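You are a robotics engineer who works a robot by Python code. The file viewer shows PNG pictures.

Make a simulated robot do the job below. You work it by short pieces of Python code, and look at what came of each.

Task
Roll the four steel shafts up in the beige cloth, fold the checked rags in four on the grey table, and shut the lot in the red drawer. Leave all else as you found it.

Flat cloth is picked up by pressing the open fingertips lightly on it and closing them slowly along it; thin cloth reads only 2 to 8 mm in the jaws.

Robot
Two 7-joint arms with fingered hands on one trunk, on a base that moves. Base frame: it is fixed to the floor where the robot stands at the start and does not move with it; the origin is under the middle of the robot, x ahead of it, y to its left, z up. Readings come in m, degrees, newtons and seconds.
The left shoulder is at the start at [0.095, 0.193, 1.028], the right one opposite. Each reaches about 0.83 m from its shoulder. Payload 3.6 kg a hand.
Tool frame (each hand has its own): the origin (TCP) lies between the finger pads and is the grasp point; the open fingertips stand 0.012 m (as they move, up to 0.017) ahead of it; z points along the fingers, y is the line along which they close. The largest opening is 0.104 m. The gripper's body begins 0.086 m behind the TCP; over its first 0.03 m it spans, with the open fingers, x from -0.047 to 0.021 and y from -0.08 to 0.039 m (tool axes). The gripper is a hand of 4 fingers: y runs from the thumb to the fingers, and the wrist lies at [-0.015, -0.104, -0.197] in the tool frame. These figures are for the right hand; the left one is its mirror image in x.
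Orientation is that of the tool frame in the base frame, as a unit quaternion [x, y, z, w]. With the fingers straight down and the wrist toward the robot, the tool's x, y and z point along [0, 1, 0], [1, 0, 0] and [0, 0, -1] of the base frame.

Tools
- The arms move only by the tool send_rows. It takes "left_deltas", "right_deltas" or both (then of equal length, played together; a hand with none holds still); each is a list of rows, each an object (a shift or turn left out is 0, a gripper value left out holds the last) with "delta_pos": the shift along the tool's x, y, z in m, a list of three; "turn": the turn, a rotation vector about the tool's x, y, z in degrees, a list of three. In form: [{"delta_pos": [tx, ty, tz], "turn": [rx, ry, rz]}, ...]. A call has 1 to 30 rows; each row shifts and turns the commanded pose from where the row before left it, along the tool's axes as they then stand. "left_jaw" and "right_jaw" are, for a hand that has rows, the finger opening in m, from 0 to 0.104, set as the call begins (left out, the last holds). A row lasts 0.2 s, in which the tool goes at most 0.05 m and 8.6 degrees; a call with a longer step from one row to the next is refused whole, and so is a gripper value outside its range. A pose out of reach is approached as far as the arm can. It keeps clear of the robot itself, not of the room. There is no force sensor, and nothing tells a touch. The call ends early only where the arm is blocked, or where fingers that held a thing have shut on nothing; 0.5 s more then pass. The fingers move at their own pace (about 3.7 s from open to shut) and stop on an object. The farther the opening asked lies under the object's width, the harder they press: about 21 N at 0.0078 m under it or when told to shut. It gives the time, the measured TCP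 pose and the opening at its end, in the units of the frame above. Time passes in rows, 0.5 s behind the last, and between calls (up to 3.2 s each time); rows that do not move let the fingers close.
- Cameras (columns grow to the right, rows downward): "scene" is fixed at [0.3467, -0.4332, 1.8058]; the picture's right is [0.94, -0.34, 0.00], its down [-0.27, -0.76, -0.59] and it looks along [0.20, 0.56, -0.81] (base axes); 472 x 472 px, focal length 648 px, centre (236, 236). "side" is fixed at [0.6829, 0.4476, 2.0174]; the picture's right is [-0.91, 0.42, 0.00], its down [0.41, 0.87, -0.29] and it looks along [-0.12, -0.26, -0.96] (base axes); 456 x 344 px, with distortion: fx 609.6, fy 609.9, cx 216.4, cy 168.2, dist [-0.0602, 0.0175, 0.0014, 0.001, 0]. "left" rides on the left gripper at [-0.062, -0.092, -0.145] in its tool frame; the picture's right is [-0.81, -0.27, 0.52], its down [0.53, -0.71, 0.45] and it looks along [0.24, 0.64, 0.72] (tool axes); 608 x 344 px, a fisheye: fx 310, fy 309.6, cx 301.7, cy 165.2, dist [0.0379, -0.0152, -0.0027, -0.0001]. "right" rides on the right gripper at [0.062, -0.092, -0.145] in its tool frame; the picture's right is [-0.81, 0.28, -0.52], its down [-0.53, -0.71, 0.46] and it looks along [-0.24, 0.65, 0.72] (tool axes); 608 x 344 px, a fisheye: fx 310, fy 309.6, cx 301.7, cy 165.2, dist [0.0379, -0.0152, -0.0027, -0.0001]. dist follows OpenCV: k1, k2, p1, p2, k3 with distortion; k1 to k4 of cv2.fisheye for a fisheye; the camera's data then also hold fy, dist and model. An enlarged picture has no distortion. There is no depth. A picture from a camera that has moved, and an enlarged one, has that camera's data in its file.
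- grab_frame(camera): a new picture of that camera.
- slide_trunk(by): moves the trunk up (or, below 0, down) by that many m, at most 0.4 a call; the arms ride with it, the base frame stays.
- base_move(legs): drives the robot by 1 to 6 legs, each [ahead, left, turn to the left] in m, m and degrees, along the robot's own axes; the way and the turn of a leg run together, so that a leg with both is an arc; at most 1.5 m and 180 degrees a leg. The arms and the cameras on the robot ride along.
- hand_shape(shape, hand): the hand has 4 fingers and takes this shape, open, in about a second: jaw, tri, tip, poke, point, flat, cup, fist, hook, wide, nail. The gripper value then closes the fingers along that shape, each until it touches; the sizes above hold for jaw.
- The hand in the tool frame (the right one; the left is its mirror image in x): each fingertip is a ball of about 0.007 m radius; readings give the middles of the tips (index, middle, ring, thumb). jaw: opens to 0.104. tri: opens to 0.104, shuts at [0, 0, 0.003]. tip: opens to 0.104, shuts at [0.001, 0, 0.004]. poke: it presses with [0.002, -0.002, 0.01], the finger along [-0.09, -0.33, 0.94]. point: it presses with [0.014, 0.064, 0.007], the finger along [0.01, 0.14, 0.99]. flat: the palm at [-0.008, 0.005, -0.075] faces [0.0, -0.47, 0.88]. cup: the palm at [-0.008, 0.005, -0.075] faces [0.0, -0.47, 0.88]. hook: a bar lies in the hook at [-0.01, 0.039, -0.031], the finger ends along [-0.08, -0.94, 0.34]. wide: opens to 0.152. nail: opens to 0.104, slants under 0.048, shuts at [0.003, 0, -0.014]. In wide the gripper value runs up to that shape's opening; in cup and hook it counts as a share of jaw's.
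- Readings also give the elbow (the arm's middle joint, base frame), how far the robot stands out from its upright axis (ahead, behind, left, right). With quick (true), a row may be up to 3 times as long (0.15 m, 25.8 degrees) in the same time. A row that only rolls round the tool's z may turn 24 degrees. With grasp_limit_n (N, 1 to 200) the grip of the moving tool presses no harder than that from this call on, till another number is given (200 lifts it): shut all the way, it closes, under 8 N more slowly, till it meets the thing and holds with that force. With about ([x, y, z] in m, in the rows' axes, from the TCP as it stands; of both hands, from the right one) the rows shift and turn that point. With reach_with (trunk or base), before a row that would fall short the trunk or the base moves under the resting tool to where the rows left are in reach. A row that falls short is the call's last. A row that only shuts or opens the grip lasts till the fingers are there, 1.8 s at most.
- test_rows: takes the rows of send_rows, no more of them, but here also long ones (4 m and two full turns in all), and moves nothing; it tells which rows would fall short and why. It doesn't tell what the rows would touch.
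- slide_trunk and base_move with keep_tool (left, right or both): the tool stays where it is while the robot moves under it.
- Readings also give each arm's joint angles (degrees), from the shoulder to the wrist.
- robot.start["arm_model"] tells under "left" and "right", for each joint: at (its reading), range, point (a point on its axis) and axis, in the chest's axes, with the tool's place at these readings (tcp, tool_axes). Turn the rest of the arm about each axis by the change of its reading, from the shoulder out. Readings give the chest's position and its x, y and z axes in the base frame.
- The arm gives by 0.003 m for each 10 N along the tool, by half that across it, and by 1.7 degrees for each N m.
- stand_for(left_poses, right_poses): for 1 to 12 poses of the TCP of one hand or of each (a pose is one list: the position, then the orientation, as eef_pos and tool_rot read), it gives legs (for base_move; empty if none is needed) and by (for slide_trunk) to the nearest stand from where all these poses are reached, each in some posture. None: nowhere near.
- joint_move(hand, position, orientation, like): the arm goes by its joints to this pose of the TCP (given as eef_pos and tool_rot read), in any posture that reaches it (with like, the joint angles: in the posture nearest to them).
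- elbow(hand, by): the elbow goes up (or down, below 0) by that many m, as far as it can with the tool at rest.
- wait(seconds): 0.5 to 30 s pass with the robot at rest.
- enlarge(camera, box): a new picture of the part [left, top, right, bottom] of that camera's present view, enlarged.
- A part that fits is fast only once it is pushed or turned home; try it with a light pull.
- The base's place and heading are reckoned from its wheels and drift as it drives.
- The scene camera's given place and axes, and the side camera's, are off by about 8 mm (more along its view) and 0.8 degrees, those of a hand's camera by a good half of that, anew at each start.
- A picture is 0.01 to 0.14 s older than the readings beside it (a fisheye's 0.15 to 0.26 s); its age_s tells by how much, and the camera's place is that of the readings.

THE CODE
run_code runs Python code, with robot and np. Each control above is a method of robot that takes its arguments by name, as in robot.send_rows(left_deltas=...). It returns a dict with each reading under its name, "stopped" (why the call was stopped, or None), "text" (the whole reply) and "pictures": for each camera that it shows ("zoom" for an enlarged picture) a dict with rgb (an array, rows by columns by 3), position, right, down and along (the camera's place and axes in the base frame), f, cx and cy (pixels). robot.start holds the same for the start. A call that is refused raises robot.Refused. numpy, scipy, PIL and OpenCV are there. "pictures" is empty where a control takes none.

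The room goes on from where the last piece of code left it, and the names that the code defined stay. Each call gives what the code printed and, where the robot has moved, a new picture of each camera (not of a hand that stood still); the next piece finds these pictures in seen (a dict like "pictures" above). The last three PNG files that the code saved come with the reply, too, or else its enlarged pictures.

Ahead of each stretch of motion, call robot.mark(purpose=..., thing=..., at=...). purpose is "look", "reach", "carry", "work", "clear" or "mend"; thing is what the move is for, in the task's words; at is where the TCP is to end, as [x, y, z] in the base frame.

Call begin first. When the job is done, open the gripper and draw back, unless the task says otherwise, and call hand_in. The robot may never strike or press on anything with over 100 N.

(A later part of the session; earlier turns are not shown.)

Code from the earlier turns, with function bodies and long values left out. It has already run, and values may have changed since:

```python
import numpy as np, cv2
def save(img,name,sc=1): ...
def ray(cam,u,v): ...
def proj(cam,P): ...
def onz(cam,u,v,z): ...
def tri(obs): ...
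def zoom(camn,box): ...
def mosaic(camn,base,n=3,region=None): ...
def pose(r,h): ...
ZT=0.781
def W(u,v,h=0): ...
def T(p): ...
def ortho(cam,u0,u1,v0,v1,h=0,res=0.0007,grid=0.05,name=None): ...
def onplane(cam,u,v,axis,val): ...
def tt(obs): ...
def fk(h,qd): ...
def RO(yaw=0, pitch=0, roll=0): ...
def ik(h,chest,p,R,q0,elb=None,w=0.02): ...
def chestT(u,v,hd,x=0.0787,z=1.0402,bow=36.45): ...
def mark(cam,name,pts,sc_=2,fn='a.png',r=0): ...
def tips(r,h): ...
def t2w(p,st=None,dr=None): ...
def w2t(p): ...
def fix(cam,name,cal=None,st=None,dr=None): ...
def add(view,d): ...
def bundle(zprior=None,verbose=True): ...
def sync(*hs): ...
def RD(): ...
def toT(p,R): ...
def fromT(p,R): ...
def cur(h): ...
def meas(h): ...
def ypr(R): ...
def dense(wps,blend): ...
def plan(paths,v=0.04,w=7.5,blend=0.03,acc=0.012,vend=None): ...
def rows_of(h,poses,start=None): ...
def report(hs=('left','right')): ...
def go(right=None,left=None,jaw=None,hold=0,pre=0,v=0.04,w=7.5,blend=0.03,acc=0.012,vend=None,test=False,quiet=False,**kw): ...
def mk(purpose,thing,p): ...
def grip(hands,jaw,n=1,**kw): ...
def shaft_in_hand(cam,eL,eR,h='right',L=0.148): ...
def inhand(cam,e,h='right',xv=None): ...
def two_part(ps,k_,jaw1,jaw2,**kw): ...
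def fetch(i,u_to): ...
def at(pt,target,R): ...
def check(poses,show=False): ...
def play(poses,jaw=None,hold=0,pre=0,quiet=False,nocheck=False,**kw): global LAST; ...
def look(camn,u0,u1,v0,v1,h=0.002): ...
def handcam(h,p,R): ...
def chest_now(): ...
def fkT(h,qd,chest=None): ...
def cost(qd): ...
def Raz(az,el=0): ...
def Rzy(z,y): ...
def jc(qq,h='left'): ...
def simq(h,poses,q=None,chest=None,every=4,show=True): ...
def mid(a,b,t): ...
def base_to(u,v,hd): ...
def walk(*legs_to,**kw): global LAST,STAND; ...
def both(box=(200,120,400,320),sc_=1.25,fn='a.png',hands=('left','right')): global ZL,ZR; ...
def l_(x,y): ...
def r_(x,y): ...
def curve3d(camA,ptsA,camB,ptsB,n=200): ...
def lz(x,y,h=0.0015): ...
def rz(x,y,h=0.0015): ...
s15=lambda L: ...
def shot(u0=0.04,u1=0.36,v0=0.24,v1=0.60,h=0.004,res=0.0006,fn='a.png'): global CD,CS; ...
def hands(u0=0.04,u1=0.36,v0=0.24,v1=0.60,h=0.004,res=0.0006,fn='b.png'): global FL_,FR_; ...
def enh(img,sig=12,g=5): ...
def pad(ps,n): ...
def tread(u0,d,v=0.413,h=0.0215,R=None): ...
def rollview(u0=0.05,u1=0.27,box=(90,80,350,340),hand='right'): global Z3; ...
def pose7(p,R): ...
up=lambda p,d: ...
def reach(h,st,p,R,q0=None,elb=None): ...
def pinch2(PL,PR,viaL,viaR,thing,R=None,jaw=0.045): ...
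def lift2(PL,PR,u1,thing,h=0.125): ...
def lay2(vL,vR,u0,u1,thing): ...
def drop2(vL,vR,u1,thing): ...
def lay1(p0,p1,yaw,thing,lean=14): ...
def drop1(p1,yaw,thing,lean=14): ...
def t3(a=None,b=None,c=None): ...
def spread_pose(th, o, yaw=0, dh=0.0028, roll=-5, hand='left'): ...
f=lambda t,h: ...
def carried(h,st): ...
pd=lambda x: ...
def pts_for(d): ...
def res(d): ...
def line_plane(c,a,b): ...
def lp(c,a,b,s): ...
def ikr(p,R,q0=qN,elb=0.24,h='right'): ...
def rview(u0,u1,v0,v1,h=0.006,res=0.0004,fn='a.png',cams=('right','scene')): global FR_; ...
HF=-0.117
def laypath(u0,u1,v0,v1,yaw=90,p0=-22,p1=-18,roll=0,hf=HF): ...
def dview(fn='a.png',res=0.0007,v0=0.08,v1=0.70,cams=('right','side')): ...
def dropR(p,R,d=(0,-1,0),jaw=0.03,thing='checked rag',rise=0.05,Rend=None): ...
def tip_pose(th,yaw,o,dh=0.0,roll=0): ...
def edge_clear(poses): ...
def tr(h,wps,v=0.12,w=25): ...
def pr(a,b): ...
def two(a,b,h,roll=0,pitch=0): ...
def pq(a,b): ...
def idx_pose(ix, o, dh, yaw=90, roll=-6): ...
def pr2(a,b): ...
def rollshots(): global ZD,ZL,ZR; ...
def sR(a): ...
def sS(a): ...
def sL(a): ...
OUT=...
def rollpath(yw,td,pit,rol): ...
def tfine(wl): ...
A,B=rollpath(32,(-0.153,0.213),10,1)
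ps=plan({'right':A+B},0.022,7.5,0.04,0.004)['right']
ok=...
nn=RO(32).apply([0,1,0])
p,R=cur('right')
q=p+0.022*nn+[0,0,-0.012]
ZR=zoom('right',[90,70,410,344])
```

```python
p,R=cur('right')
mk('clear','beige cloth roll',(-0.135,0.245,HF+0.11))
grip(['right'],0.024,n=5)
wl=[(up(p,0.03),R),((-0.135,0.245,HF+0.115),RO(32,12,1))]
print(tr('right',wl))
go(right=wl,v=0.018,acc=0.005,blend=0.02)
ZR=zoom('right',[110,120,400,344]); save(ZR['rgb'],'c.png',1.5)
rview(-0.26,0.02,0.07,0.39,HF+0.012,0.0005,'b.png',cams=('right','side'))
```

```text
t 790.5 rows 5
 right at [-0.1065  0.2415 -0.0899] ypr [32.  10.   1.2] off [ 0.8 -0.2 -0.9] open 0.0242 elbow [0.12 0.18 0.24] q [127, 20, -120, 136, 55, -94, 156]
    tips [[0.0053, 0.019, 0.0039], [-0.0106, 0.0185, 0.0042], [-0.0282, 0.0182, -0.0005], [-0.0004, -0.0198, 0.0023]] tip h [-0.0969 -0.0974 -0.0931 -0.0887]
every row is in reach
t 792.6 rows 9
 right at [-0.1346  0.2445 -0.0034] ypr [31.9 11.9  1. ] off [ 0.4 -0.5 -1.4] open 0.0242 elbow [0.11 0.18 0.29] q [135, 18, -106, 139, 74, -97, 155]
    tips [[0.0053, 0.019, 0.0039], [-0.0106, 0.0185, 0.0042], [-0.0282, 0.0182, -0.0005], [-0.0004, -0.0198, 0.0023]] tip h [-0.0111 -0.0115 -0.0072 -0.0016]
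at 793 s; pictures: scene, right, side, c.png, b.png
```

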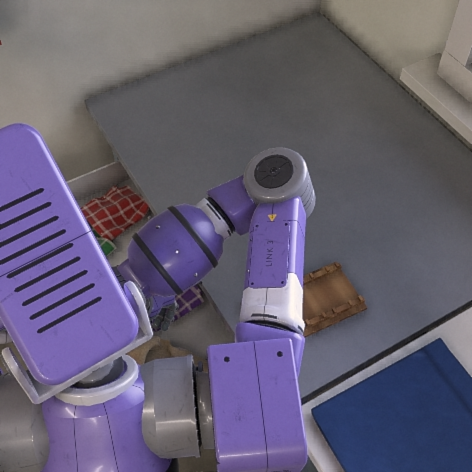

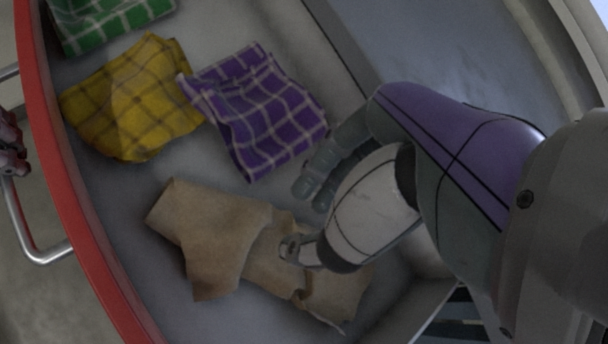

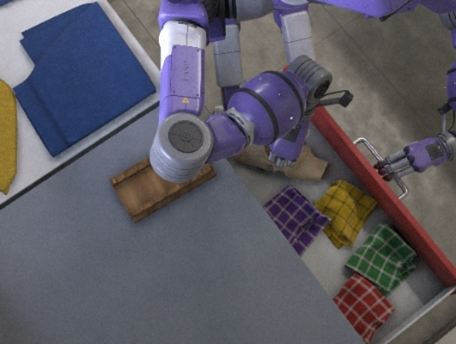

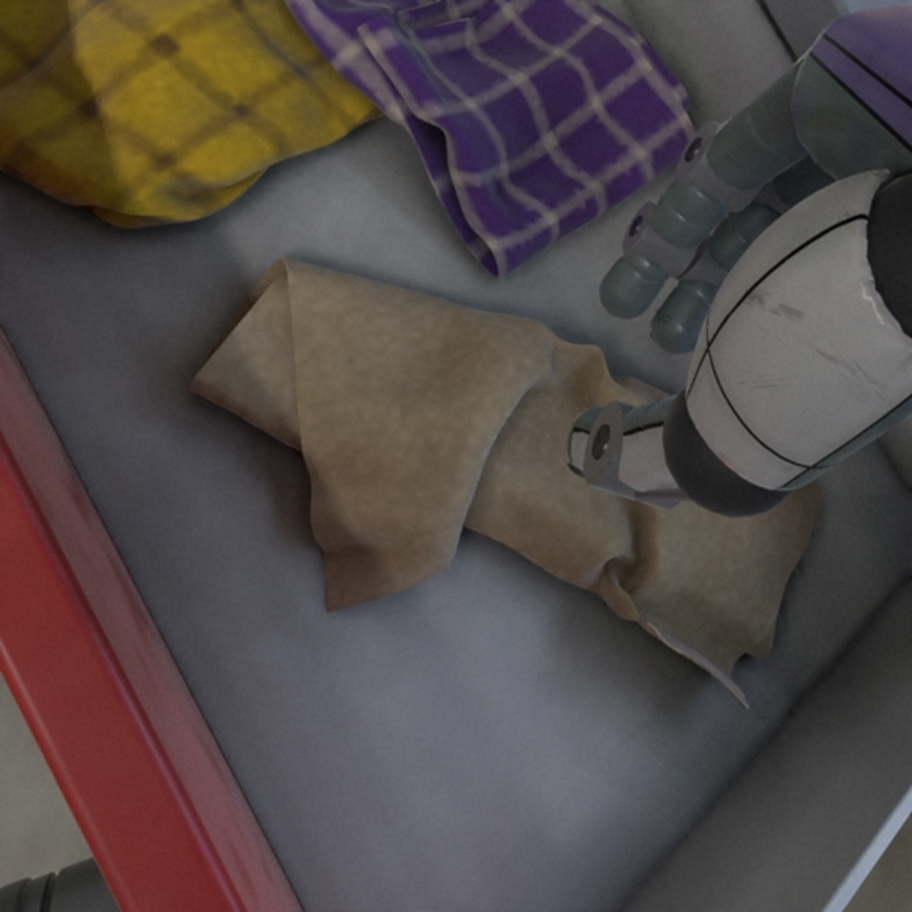

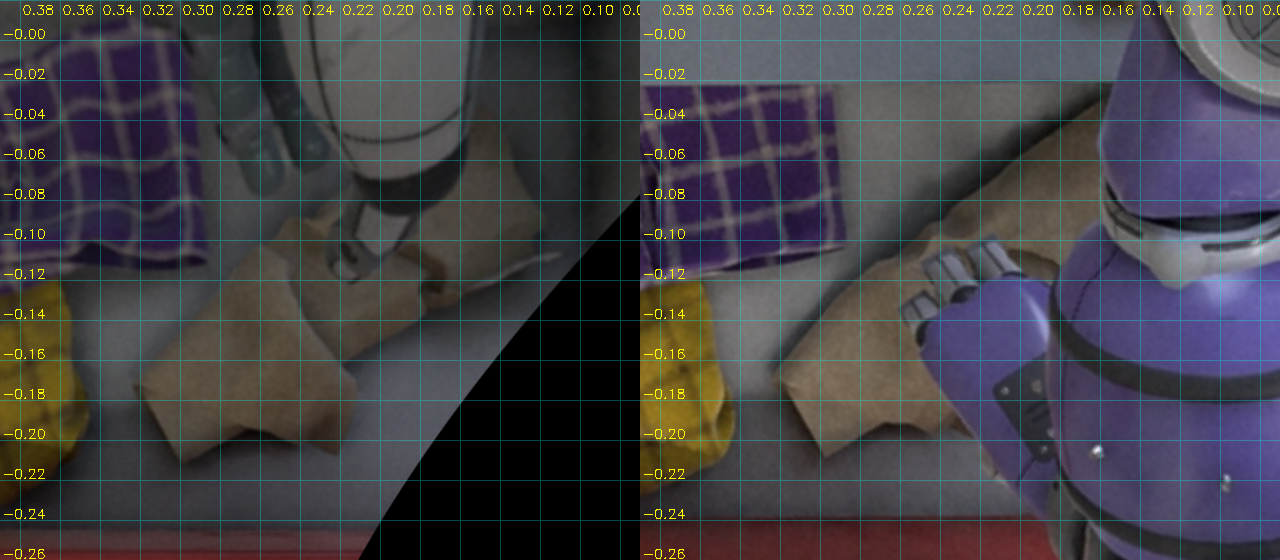

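```python
Rk=RO(85,15,5); PK=np.array([0.0026,0.0003,0.0034])
k0=at(PK,(-0.196,0.227,-0.1106),Rk); k1=at(PK,(-0.204,0.250,-0.1106),Rk); k2=at(PK,(-0.209,0.274,-0.1106),Rk)
wl=[(np.array([-0.175,0.25,-0.03]),RO(70,14,4)),(up(k0[0],0.04)+[0,0.004,0],Rk),k0,k1,k2,(up(k2[0],0.06),Rk)]
print(tfine(wl))
ps=plan({'right':wl},0.02,7.5,0.01,0.005)['right']; _=simq('right',ps,every=3)
box=np.array([[x,y,z] for x in(-0.047,0.023) for y in(-0.055,0.041) for z in(-0.02,-0.05,-0.08)])
print([round(float((p+R.apply(box))[(p+R.apply(box))[:,2]<-0.03][:,0].min()),3) for p,R in ps if ((p+R.apply(box))[:,2]<-0.03).any()])
ZR=zoom('right',[170,210,270,310]); save(np.hstack([ZR['rgb'],enh(ZR['rgb'],25,2.5)]),'a.png')
fr=fix(ZR,'right')
```

```text
('every row is in reach', 15)
right 0 [ 133.   19. -104.  139.   73.  -99.  153.] tcp [-0.14  0.25 -0.  ] elbow [0.11 0.19 0.28] wrist [-0.18  0.2   0.21] err 0.0
right 3 [ 127.   20. -102.  140.   65.  -99.  140.] tcp [-0.15  0.25 -0.01] elbow [0.11 0.19 0.25] wrist [-0.17  0.19  0.2 ] err 0.0
right 6 [ 120.   23. -100.  140.   54.  -94.  117.] tcp [-0.17  0.25 -0.03] elbow [0.12 0.18 0.21] wrist [-0.17  0.19  0.19] err 0.0
right 9 [ 108.   25. -101.  139.   42.  -89.   99.] tcp [-0.19  0.23 -0.08] elbow [0.12 0.16 0.15] wrist [-0.17  0.18  0.14] err 0.0
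right 12 [ 98.  24. -97. 131.  37. -89.  90.] tcp [-0.2   0.26 -0.11] elbow [0.11 0.14 0.1 ] wrist [-0.17  0.2   0.11] err 0.0
right 15 [102.  21. -91. 130.  44. -92.  89.] tcp [-0.21  0.27 -0.07] elbow [0.1  0.16 0.12] wrist [-0.18  0.22  0.15] err 0.0
right 18 [107.  21. -92. 132.  49. -92.  92.] tcp [-0.21  0.27 -0.05] elbow [0.11 0.17 0.15] wrist [-0.18  0.22  0.17] err 0.0
[-0.19, -0.203, -0.218, -0.218, -0.222, -0.227, -0.231, -0.231, -0.231, -0.223, -0.223, -0.223]
at 793 s; pictures: scene, side, a.png
```

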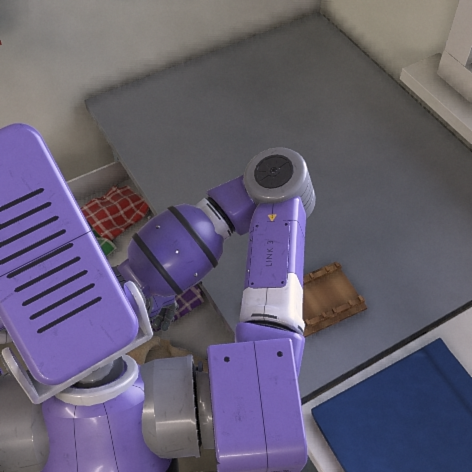

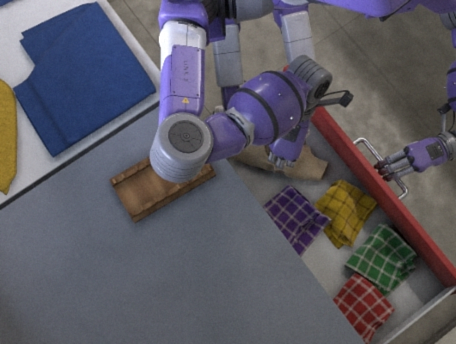

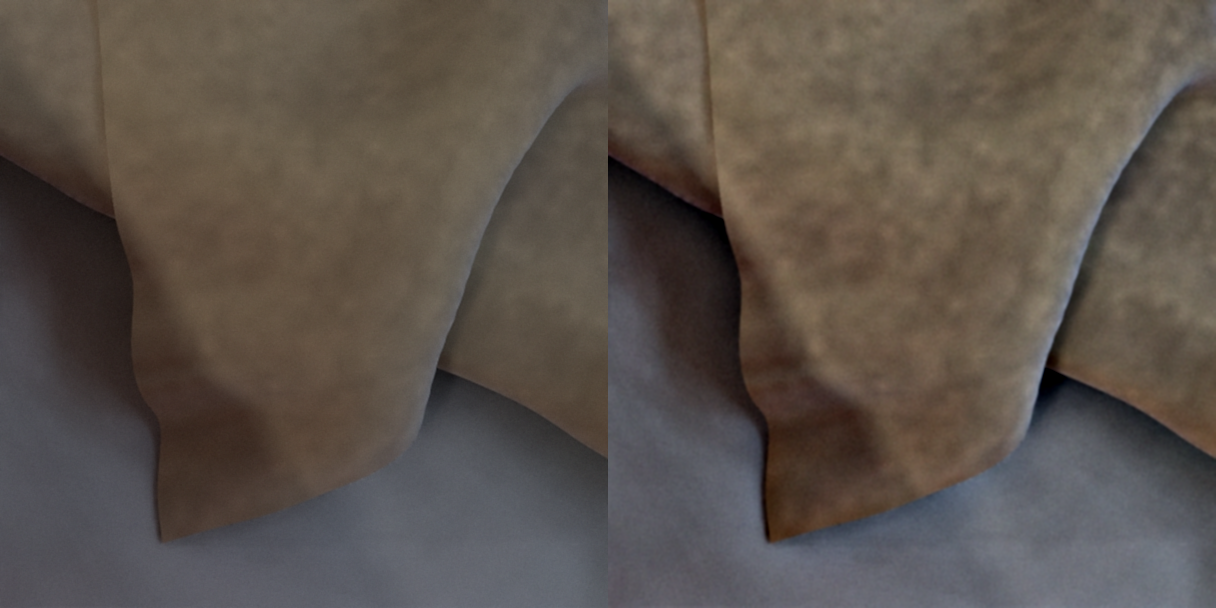

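```python
c_=T(onz(fr,161,541,ZT+HF+0.001)); s_=T(onz(fr,212,468,ZT+HF+0.004)); print(c_,s_,T(onz(fr,400,458,ZT+HF+0.005)))
k0=at(PK,(s_[0],s_[1],-0.1106),Rk)
mk('mend','beige cloth roll',k0[0])
LAST=robot.hand_shape(shape='poke',hand='right'); print(LAST['right_fingertips'],LAST['right_opening'])
wl=[(np.array([-0.175,0.25,-0.03]),RO(70,14,4)),(up(k0[0],0.03)+[0,0.002,0],Rk)]
go(right=wl,v=0.022,w=7.5,acc=0.006,blend=0.03)
ZR=zoom('right',[150,100,400,344]); save(ZR['rgb'],'c.png',1.3)
rview(-0.26,-0.06,0.15,0.35,HF+0.003,0.0004,'b.png',cams=('right','side'))
```

```text
[-0.2077  0.2199 -0.116 ] [-0.1972  0.2251 -0.113 ] [-0.1728  0.2097 -0.112 ]
[[0.0024, 0.007, 0.0051], [-0.0085, -0.0042, -0.0428], [-0.0245, -0.0071, -0.053], [0.0094, 0.0007, -0.0404]] 0.0
t 796.8 rows 11
 right at [-0.194   0.2276 -0.0788] ypr [85.1 15.1  5. ] off [ 0.2  0.2 -1.3] open 0.0 elbow [0.11 0.19 0.24] q [128, 17, -120, 139, 45, -74, 115]
    tips [[0.003, 0.0013, 0.0021], [-0.0085, -0.0028, -0.0462], [-0.025, -0.007, -0.0553], [0.0056, -0.0024, -0.0404]] tip h [-0.0809 -0.0343 -0.0259 -0.0389]
at 797 s; pictures: scene, right, side, c.png, b.png
```

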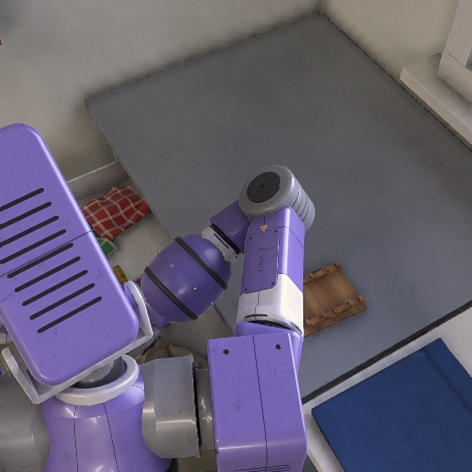

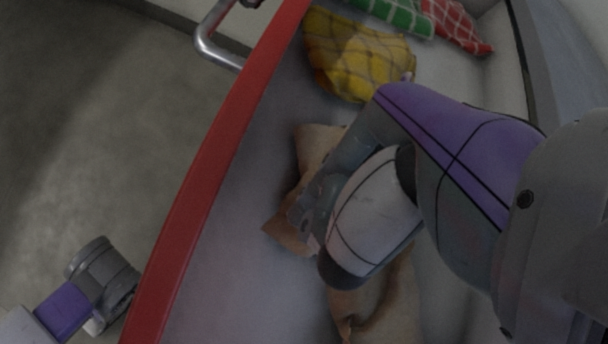

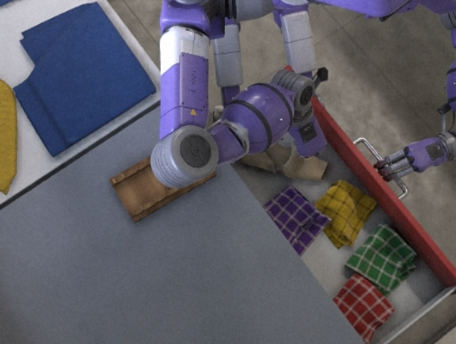

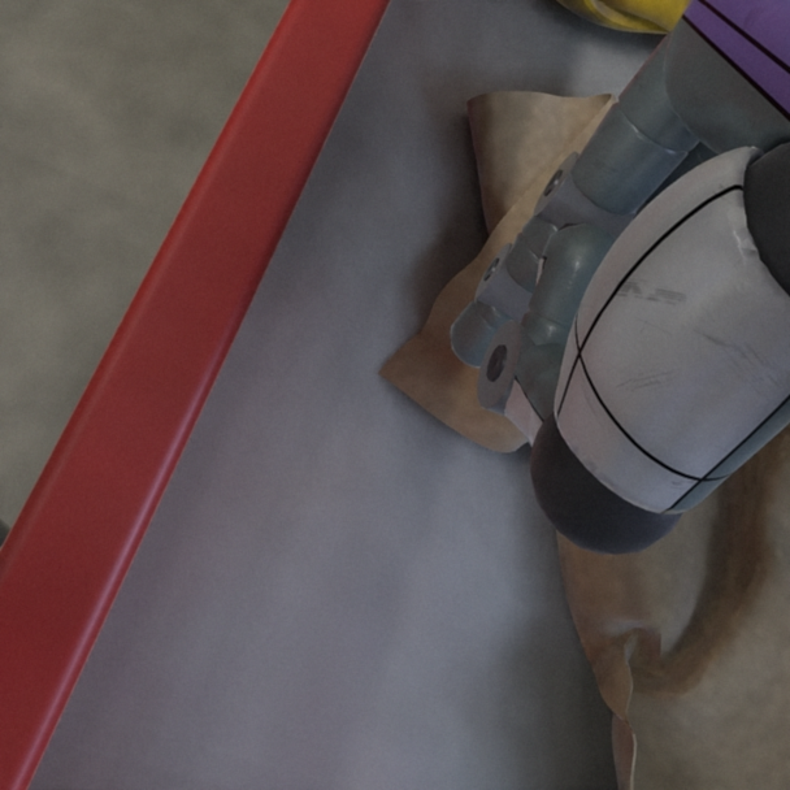

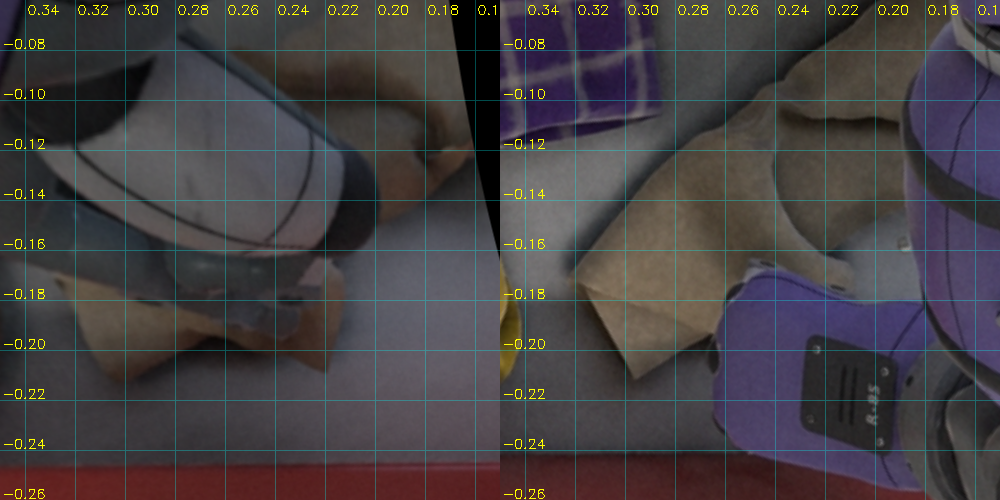

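```python
Rk=RO(80,7,0); PK=np.array([0.003,0.001,0.0025])
k0=at(PK,(-0.1972,0.2255,-0.1108),Rk); k1=at(PK,(-0.2045,0.250,-0.1108),Rk); k2=at(PK,(-0.208,0.273,-0.1108),Rk)
print(tfine([k0,k1,k2,(up(k2[0],0.06),Rk)]))
mk('mend','beige cloth roll',k0[0]); go(right=[k0],v=0.008,w=2.5,acc=0.003,vend=0.001)
ZR=zoom('right',[150,100,400,344]); save(ZR['rgb'],'c.png',1.3)
```

```text
('every row is in reach', 8)
t 799.2 rows 10
 right at [-0.1942  0.2243 -0.1088] ypr [80.   7.1  0.3] off [ 0.1  0.  -0.6] open 0.0 elbow [0.09 0.19 0.18] q [116, 13, -120, 139, 32, -92, 121]
    tips [[0.0034, -0.0017, 0.0017], [-0.0085, -0.0028, -0.0462], [-0.025, -0.007, -0.0553], [0.006, -0.003, -0.0414]] tip h [-0.1103 -0.0627 -0.0532 -0.0673]
at 800 s; pictures: scene, right, side, c.png
```

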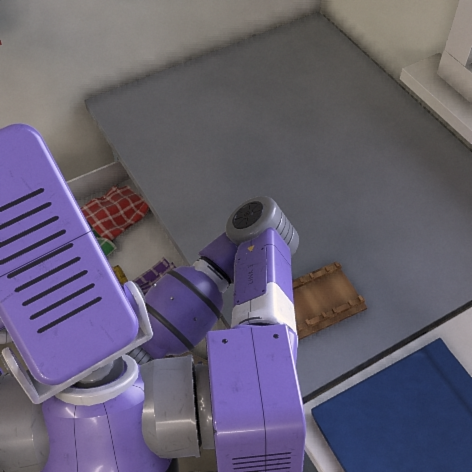

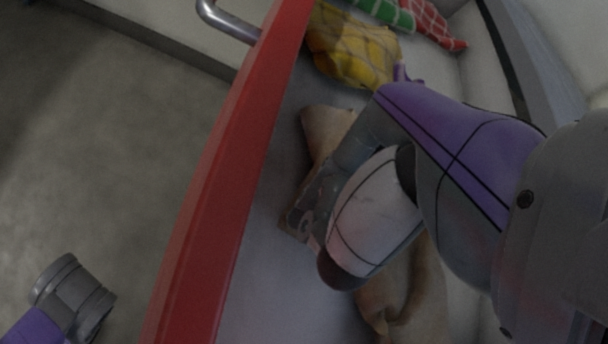

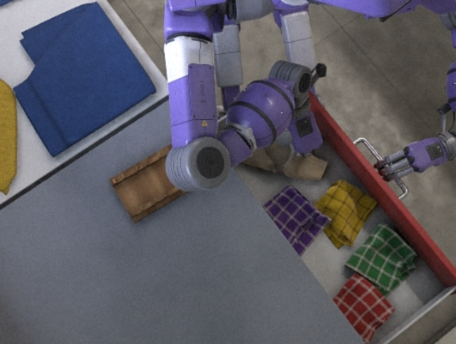

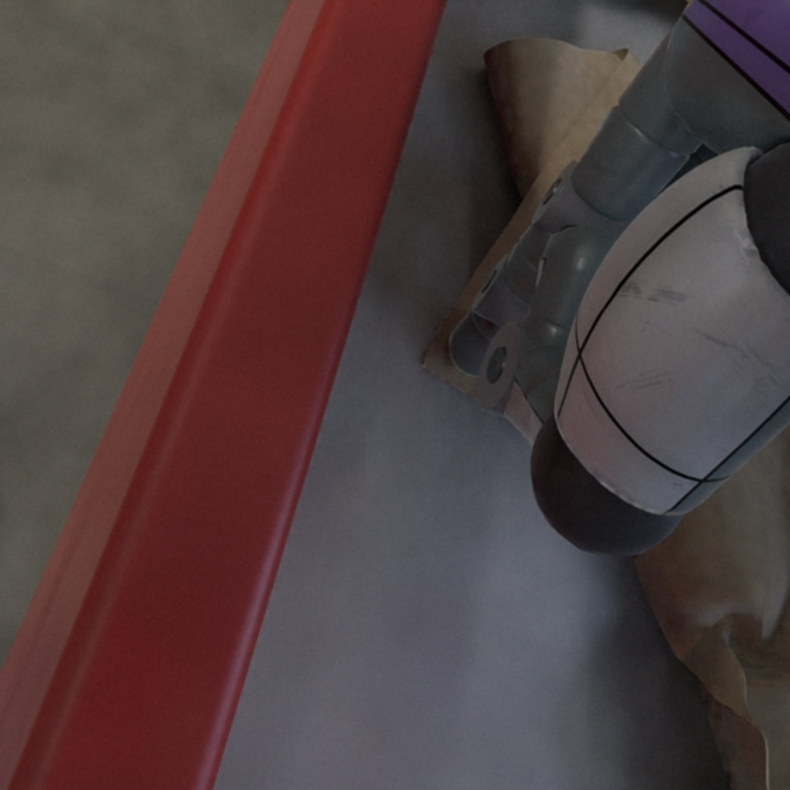

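```python
d_=np.array([0,0,-0.0009])
wl=[(k0[0]+d_+[0,0.001,0],Rk),(k1[0]+d_,Rk),(k2[0]+d_,Rk)]
mk('mend','beige cloth roll',wl[-1][0]); go(right=wl,v=0.006,acc=0.002,blend=0.01)
ZR=zoom('right',[150,100,400,344]); ZD=zoom('side',[230,125,340,208]); save(np.hstack([cv2.resize(ZR['rgb'],(700,700)),cv2.resize(ZD['rgb'],(925,700))]),'c.png')
rview(-0.26,-0.02,0.11,0.37,HF+0.008,0.0004,'b.png',cams=('right','side'))
```

```text
t 802.2 rows 12
 right at [-0.2054  0.2709 -0.1078] ypr [80.1  6.7  0.2] off [-0.2 -0.9  1.3] open 0.0 elbow [0.09 0.19 0.17] q [115, 13, -114, 130, 35, -89, 112]
    tips [[0.002, 0.0004, 0.0027], [-0.0085, -0.0028, -0.0462], [-0.025, -0.007, -0.0553], [0.006, -0.003, -0.0414]] tip h [-0.1105 -0.0616 -0.0521 -0.0663]
at 802 s; pictures: scene, right, side, c.png, b.png
```

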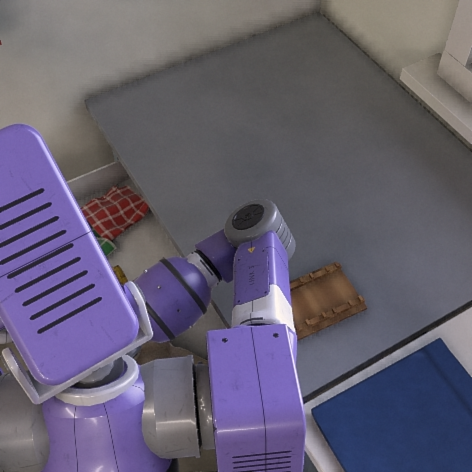

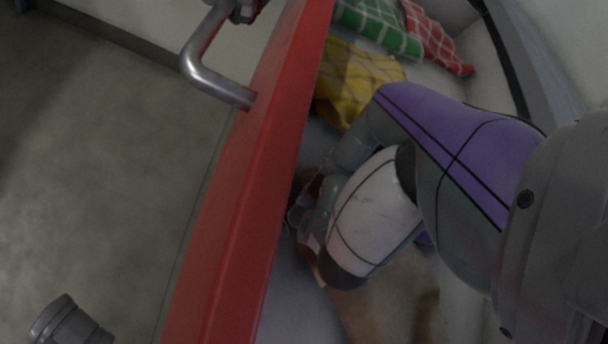

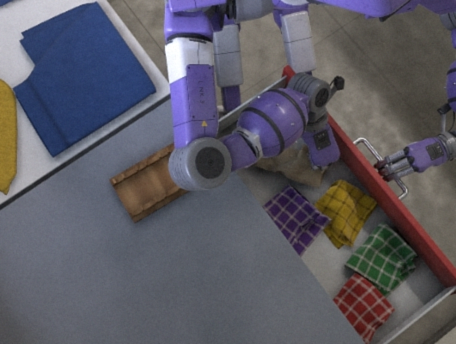

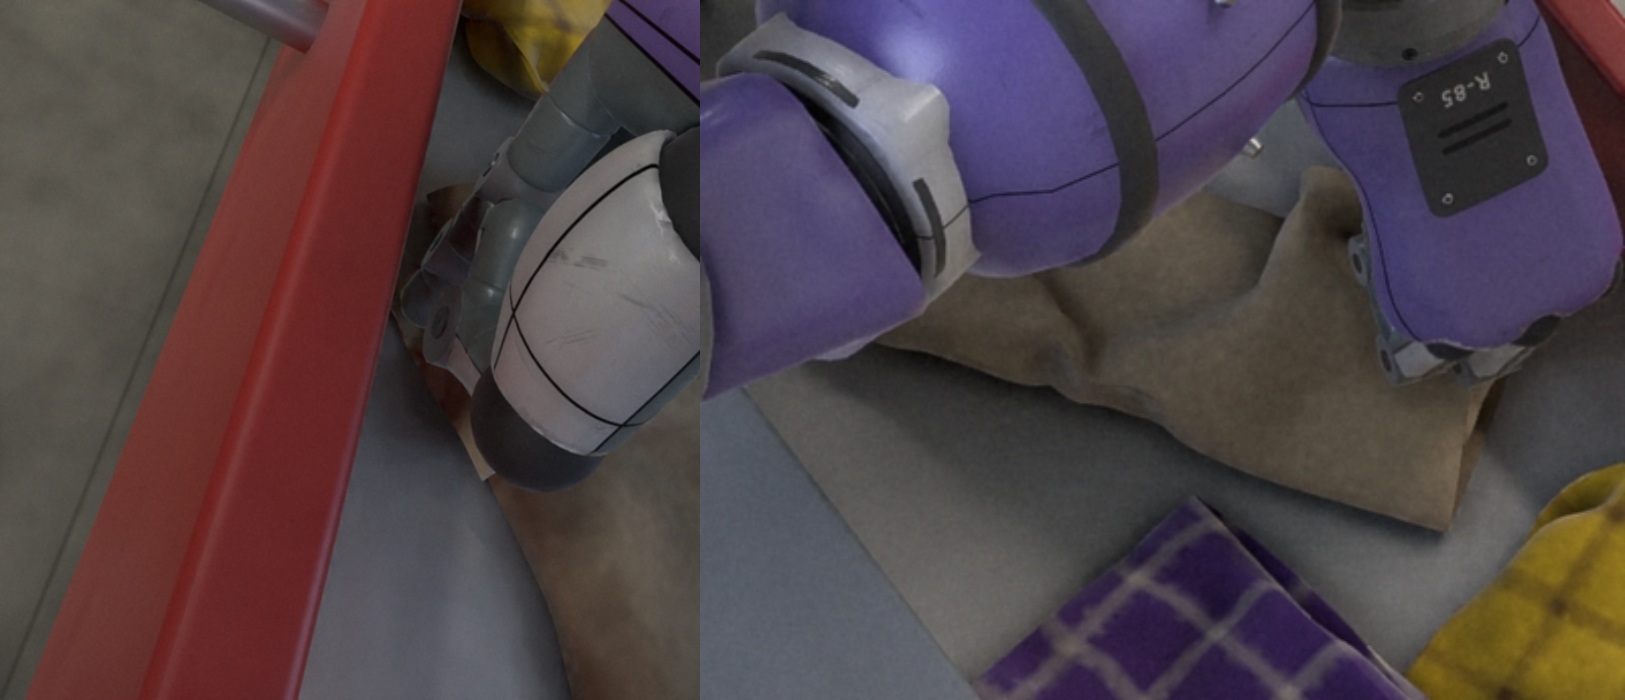

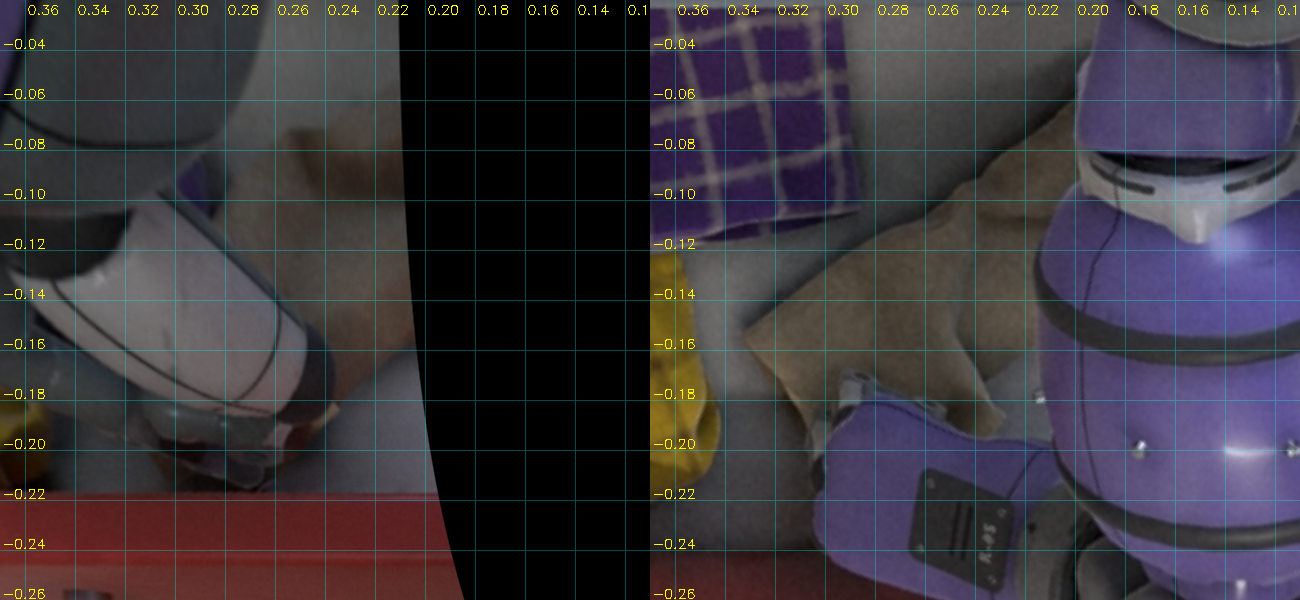

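```python
p,R=cur('right')
wl=[(up(p,0.045),R),((-0.125,0.275,0.015),RO(55,10,0))]
print(tfine(wl))
mk('clear','beige cloth roll',wl[-1][0]); go(right=wl,v=0.022,acc=0.005,blend=0.03)
ZR=zoom('right',[130,130,400,344]); ZD=zoom('side',[230,125,340,208]); save(np.hstack([cv2.resize(ZR['rgb'],(800,800)),cv2.resize(ZD['rgb'],(1057,800))]),'c.png')
rview(-0.26,-0.0,0.08,0.38,HF+0.012,0.0004,'b.png',cams=('right','side'))
```

```text
('every row is in reach', 9)
t 804.9 rows 12
 right at [-0.1251  0.2754  0.0133] ypr [55.1 10.   0.3] off [-0.1  0.4 -1.7] open 0.0 elbow [0.14 0.16 0.24] q [126, 26, -95, 138, 63, -101, 121]
    tips [[0.002, 0.0004, 0.0027], [-0.0085, -0.0028, -0.0462], [-0.025, -0.007, -0.0553], [0.006, -0.003, -0.0414]] tip h [0.0106 0.0592 0.0688 0.0546]
at 805 s; pictures: scene, right, side, c.png, b.png
```

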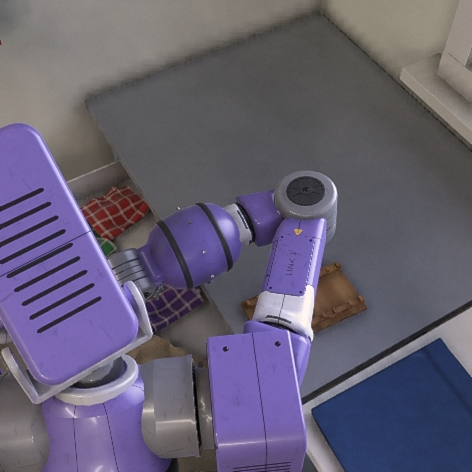

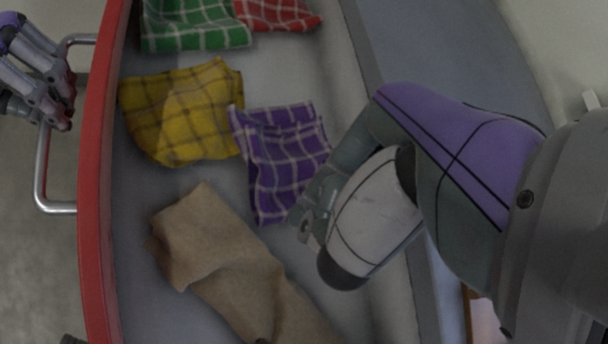

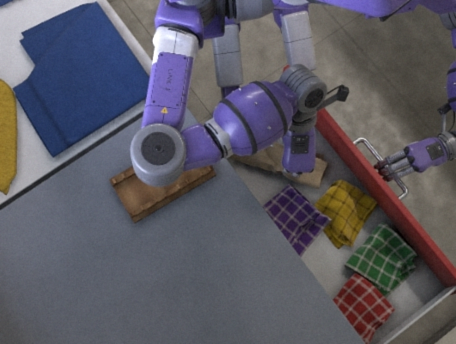

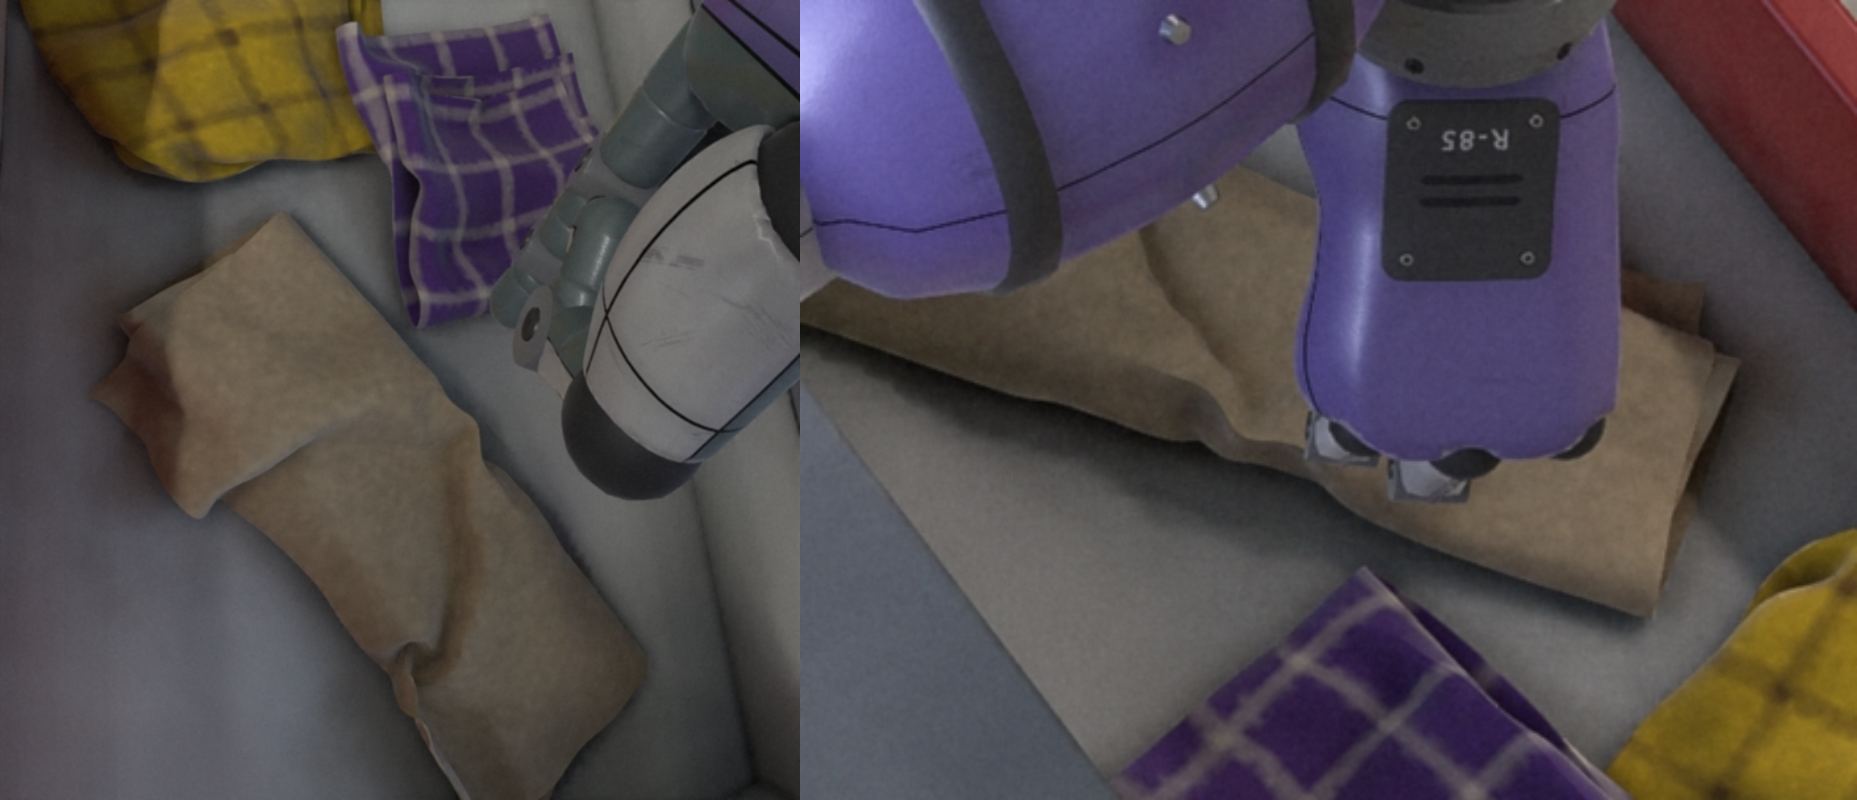

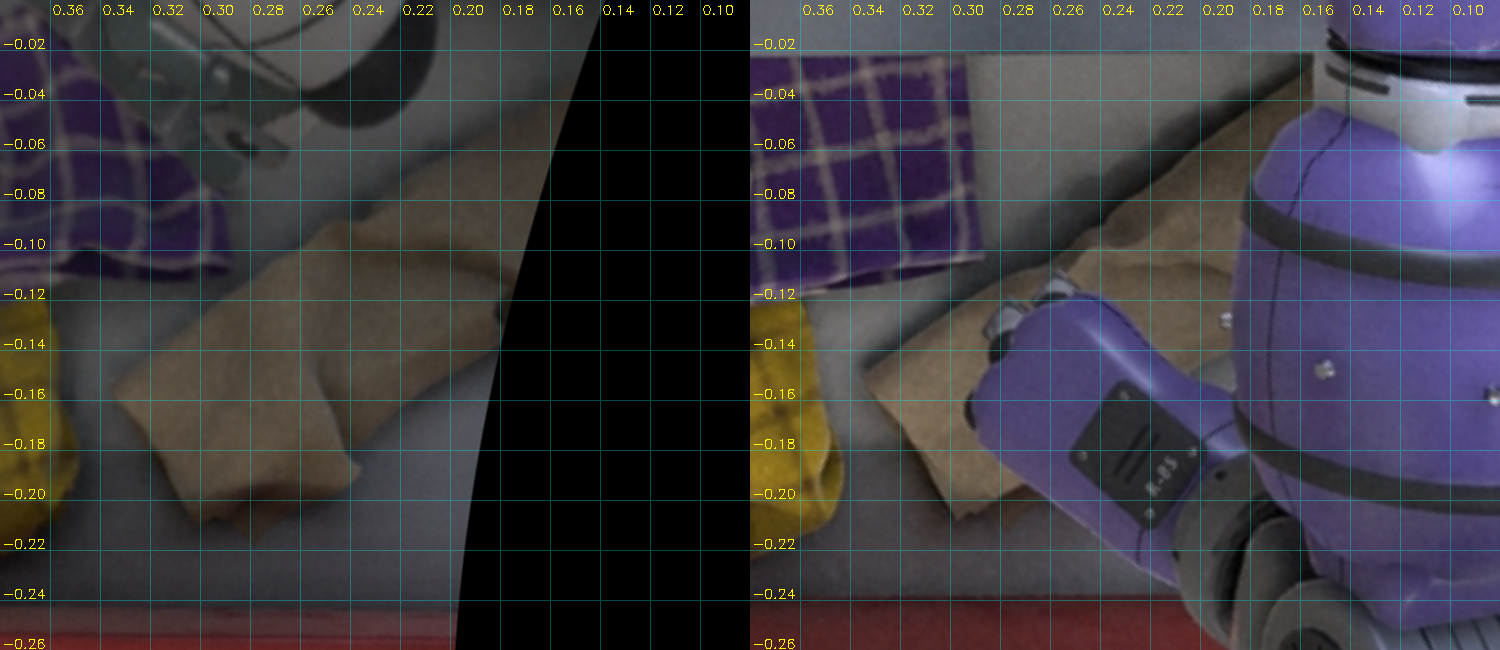

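```python
ZD=zoom('side',[290,170,430,344]); ZR=zoom('right',[105,0,345,200])
save(ZD['rgb'],'a.png',2.2); save(ZR['rgb'],'b.png',1.6)
ZD2=zoom('side',[325,215,425,344]); save(ZD2['rgb'],'c.png',2.2); print(ZD['rgb'].shape,ZD2['rgb'].shape)
```

```text
(347, 456, 3) (347, 456, 3)
at 805 s; pictures: a.png, b.png, c.png
```

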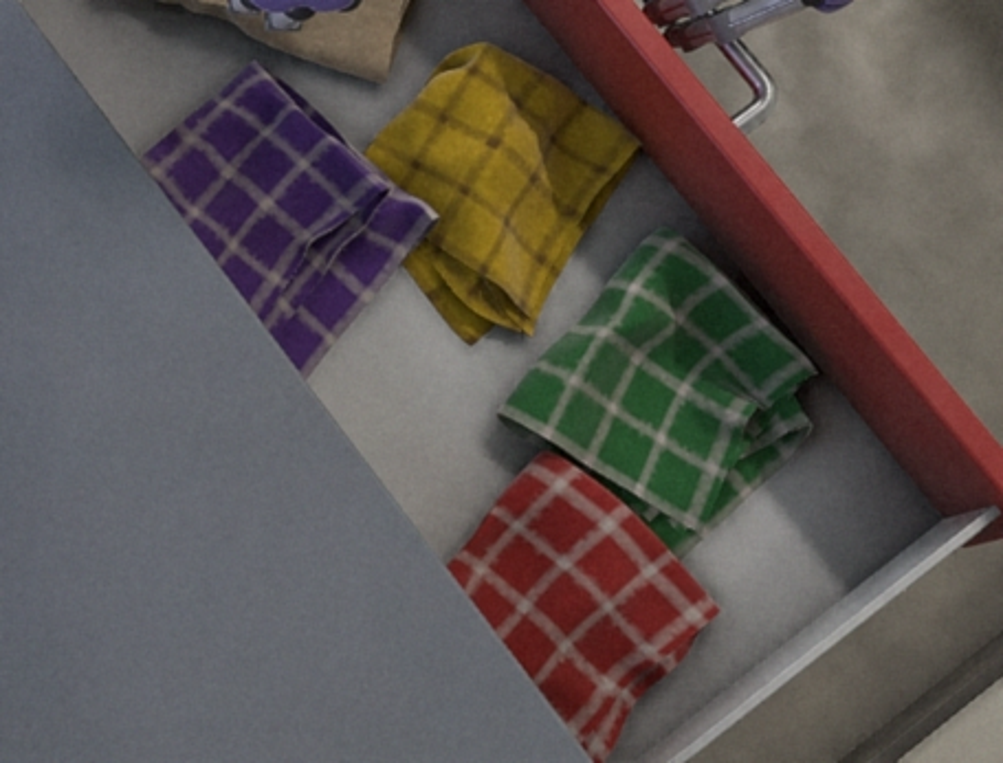

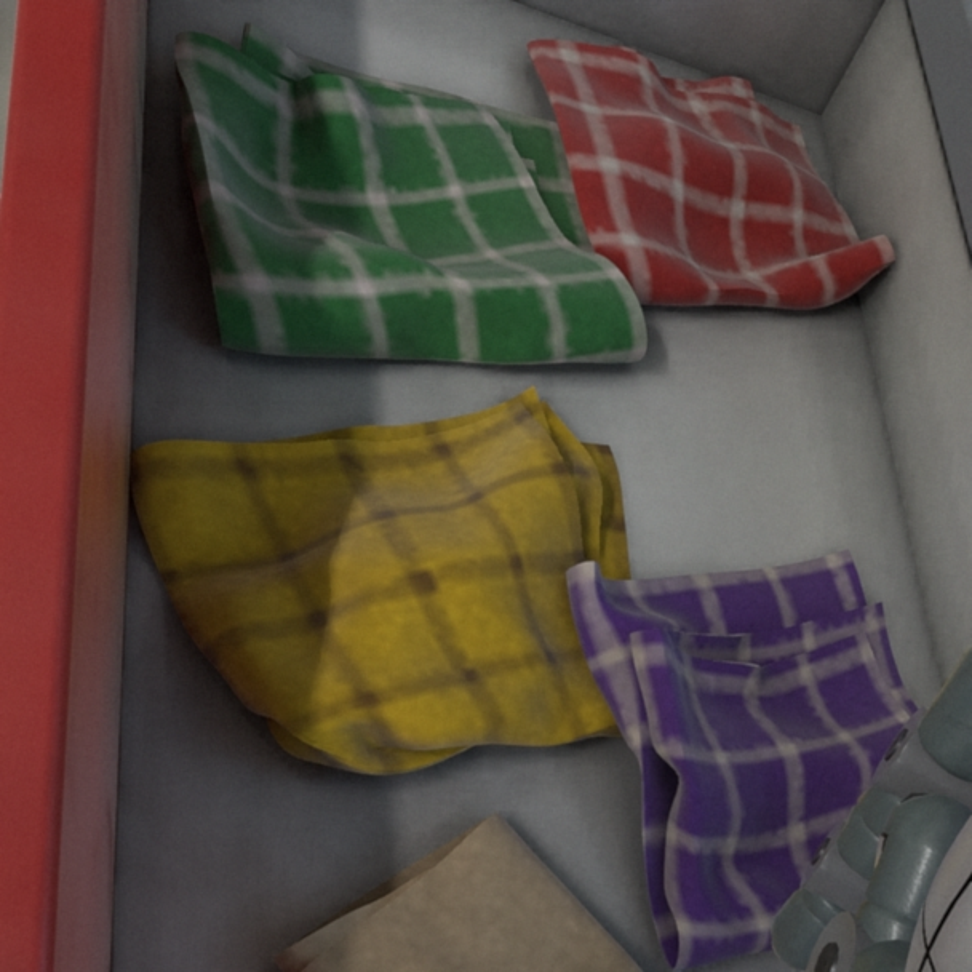

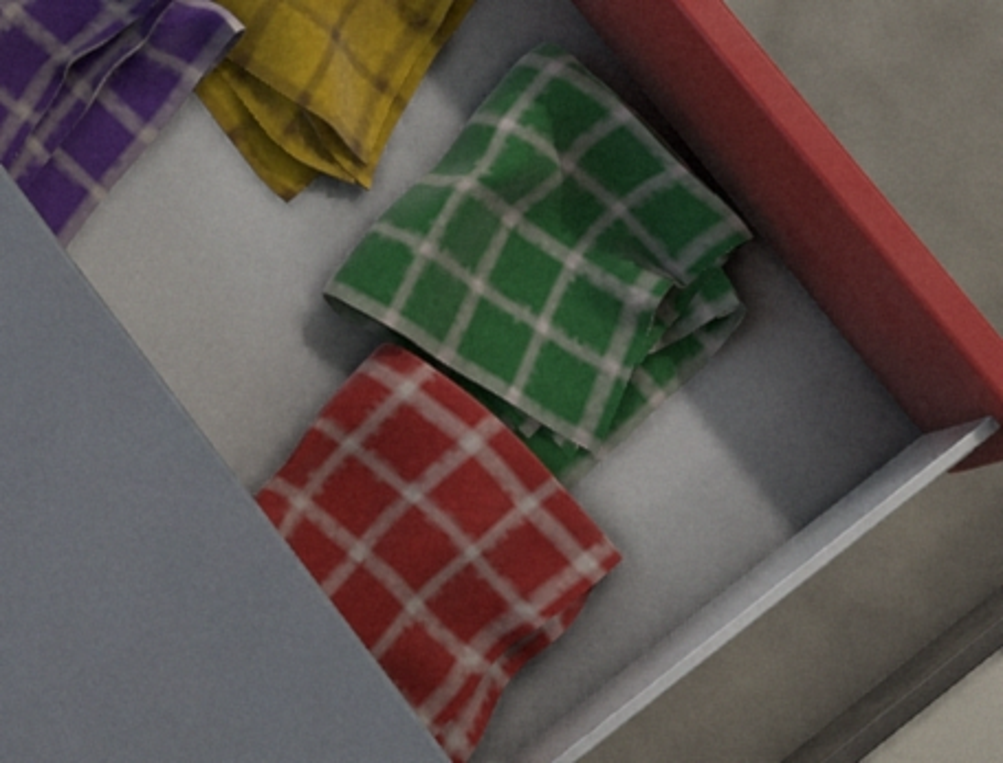

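```python
fr=fix(ZR,'right')
def P_(a,h): return T(onz(fr,a[0]/1.6,a[1]/1.6,ZT+HF+h))[:2]
pc=[P_((850,550),0.002),P_((882,603),0.004),P_((872,620),0.005)]; print('purple',np.round(pc,3).tolist(),[round(float(np.linalg.norm(pc[0]-q)),3) for q in pc[1:]])
yc=[P_((535,388),0.012),P_((610,445),0.004)]; print('yellow',np.round(yc,3).tolist(),round(float(np.linalg.norm(yc[0]-yc[1])),3))
gc=[P_((490,110),0.008),P_((555,120),0.002)]; print('green',np.round(gc,3).tolist(),round(float(np.linalg.norm(gc[0]-gc[1])),3))
Z=zoom('right',[270,85,345,160]); save(Z['rgb'],'a.png',1.3)
Z=zoom('right',[200,0,275,60]); save(Z['rgb'],'b.png',1.3)
```

```text
purple [[-0.01, 0.441], [-0.002, 0.418], [-0.008, 0.41]] [0.025, 0.032]
yellow [[-0.13, 0.484], [-0.103, 0.472]] 0.029
green [[-0.134, 0.608], [-0.108, 0.621]] 0.03
at 805 s; pictures: a.png, b.png
```

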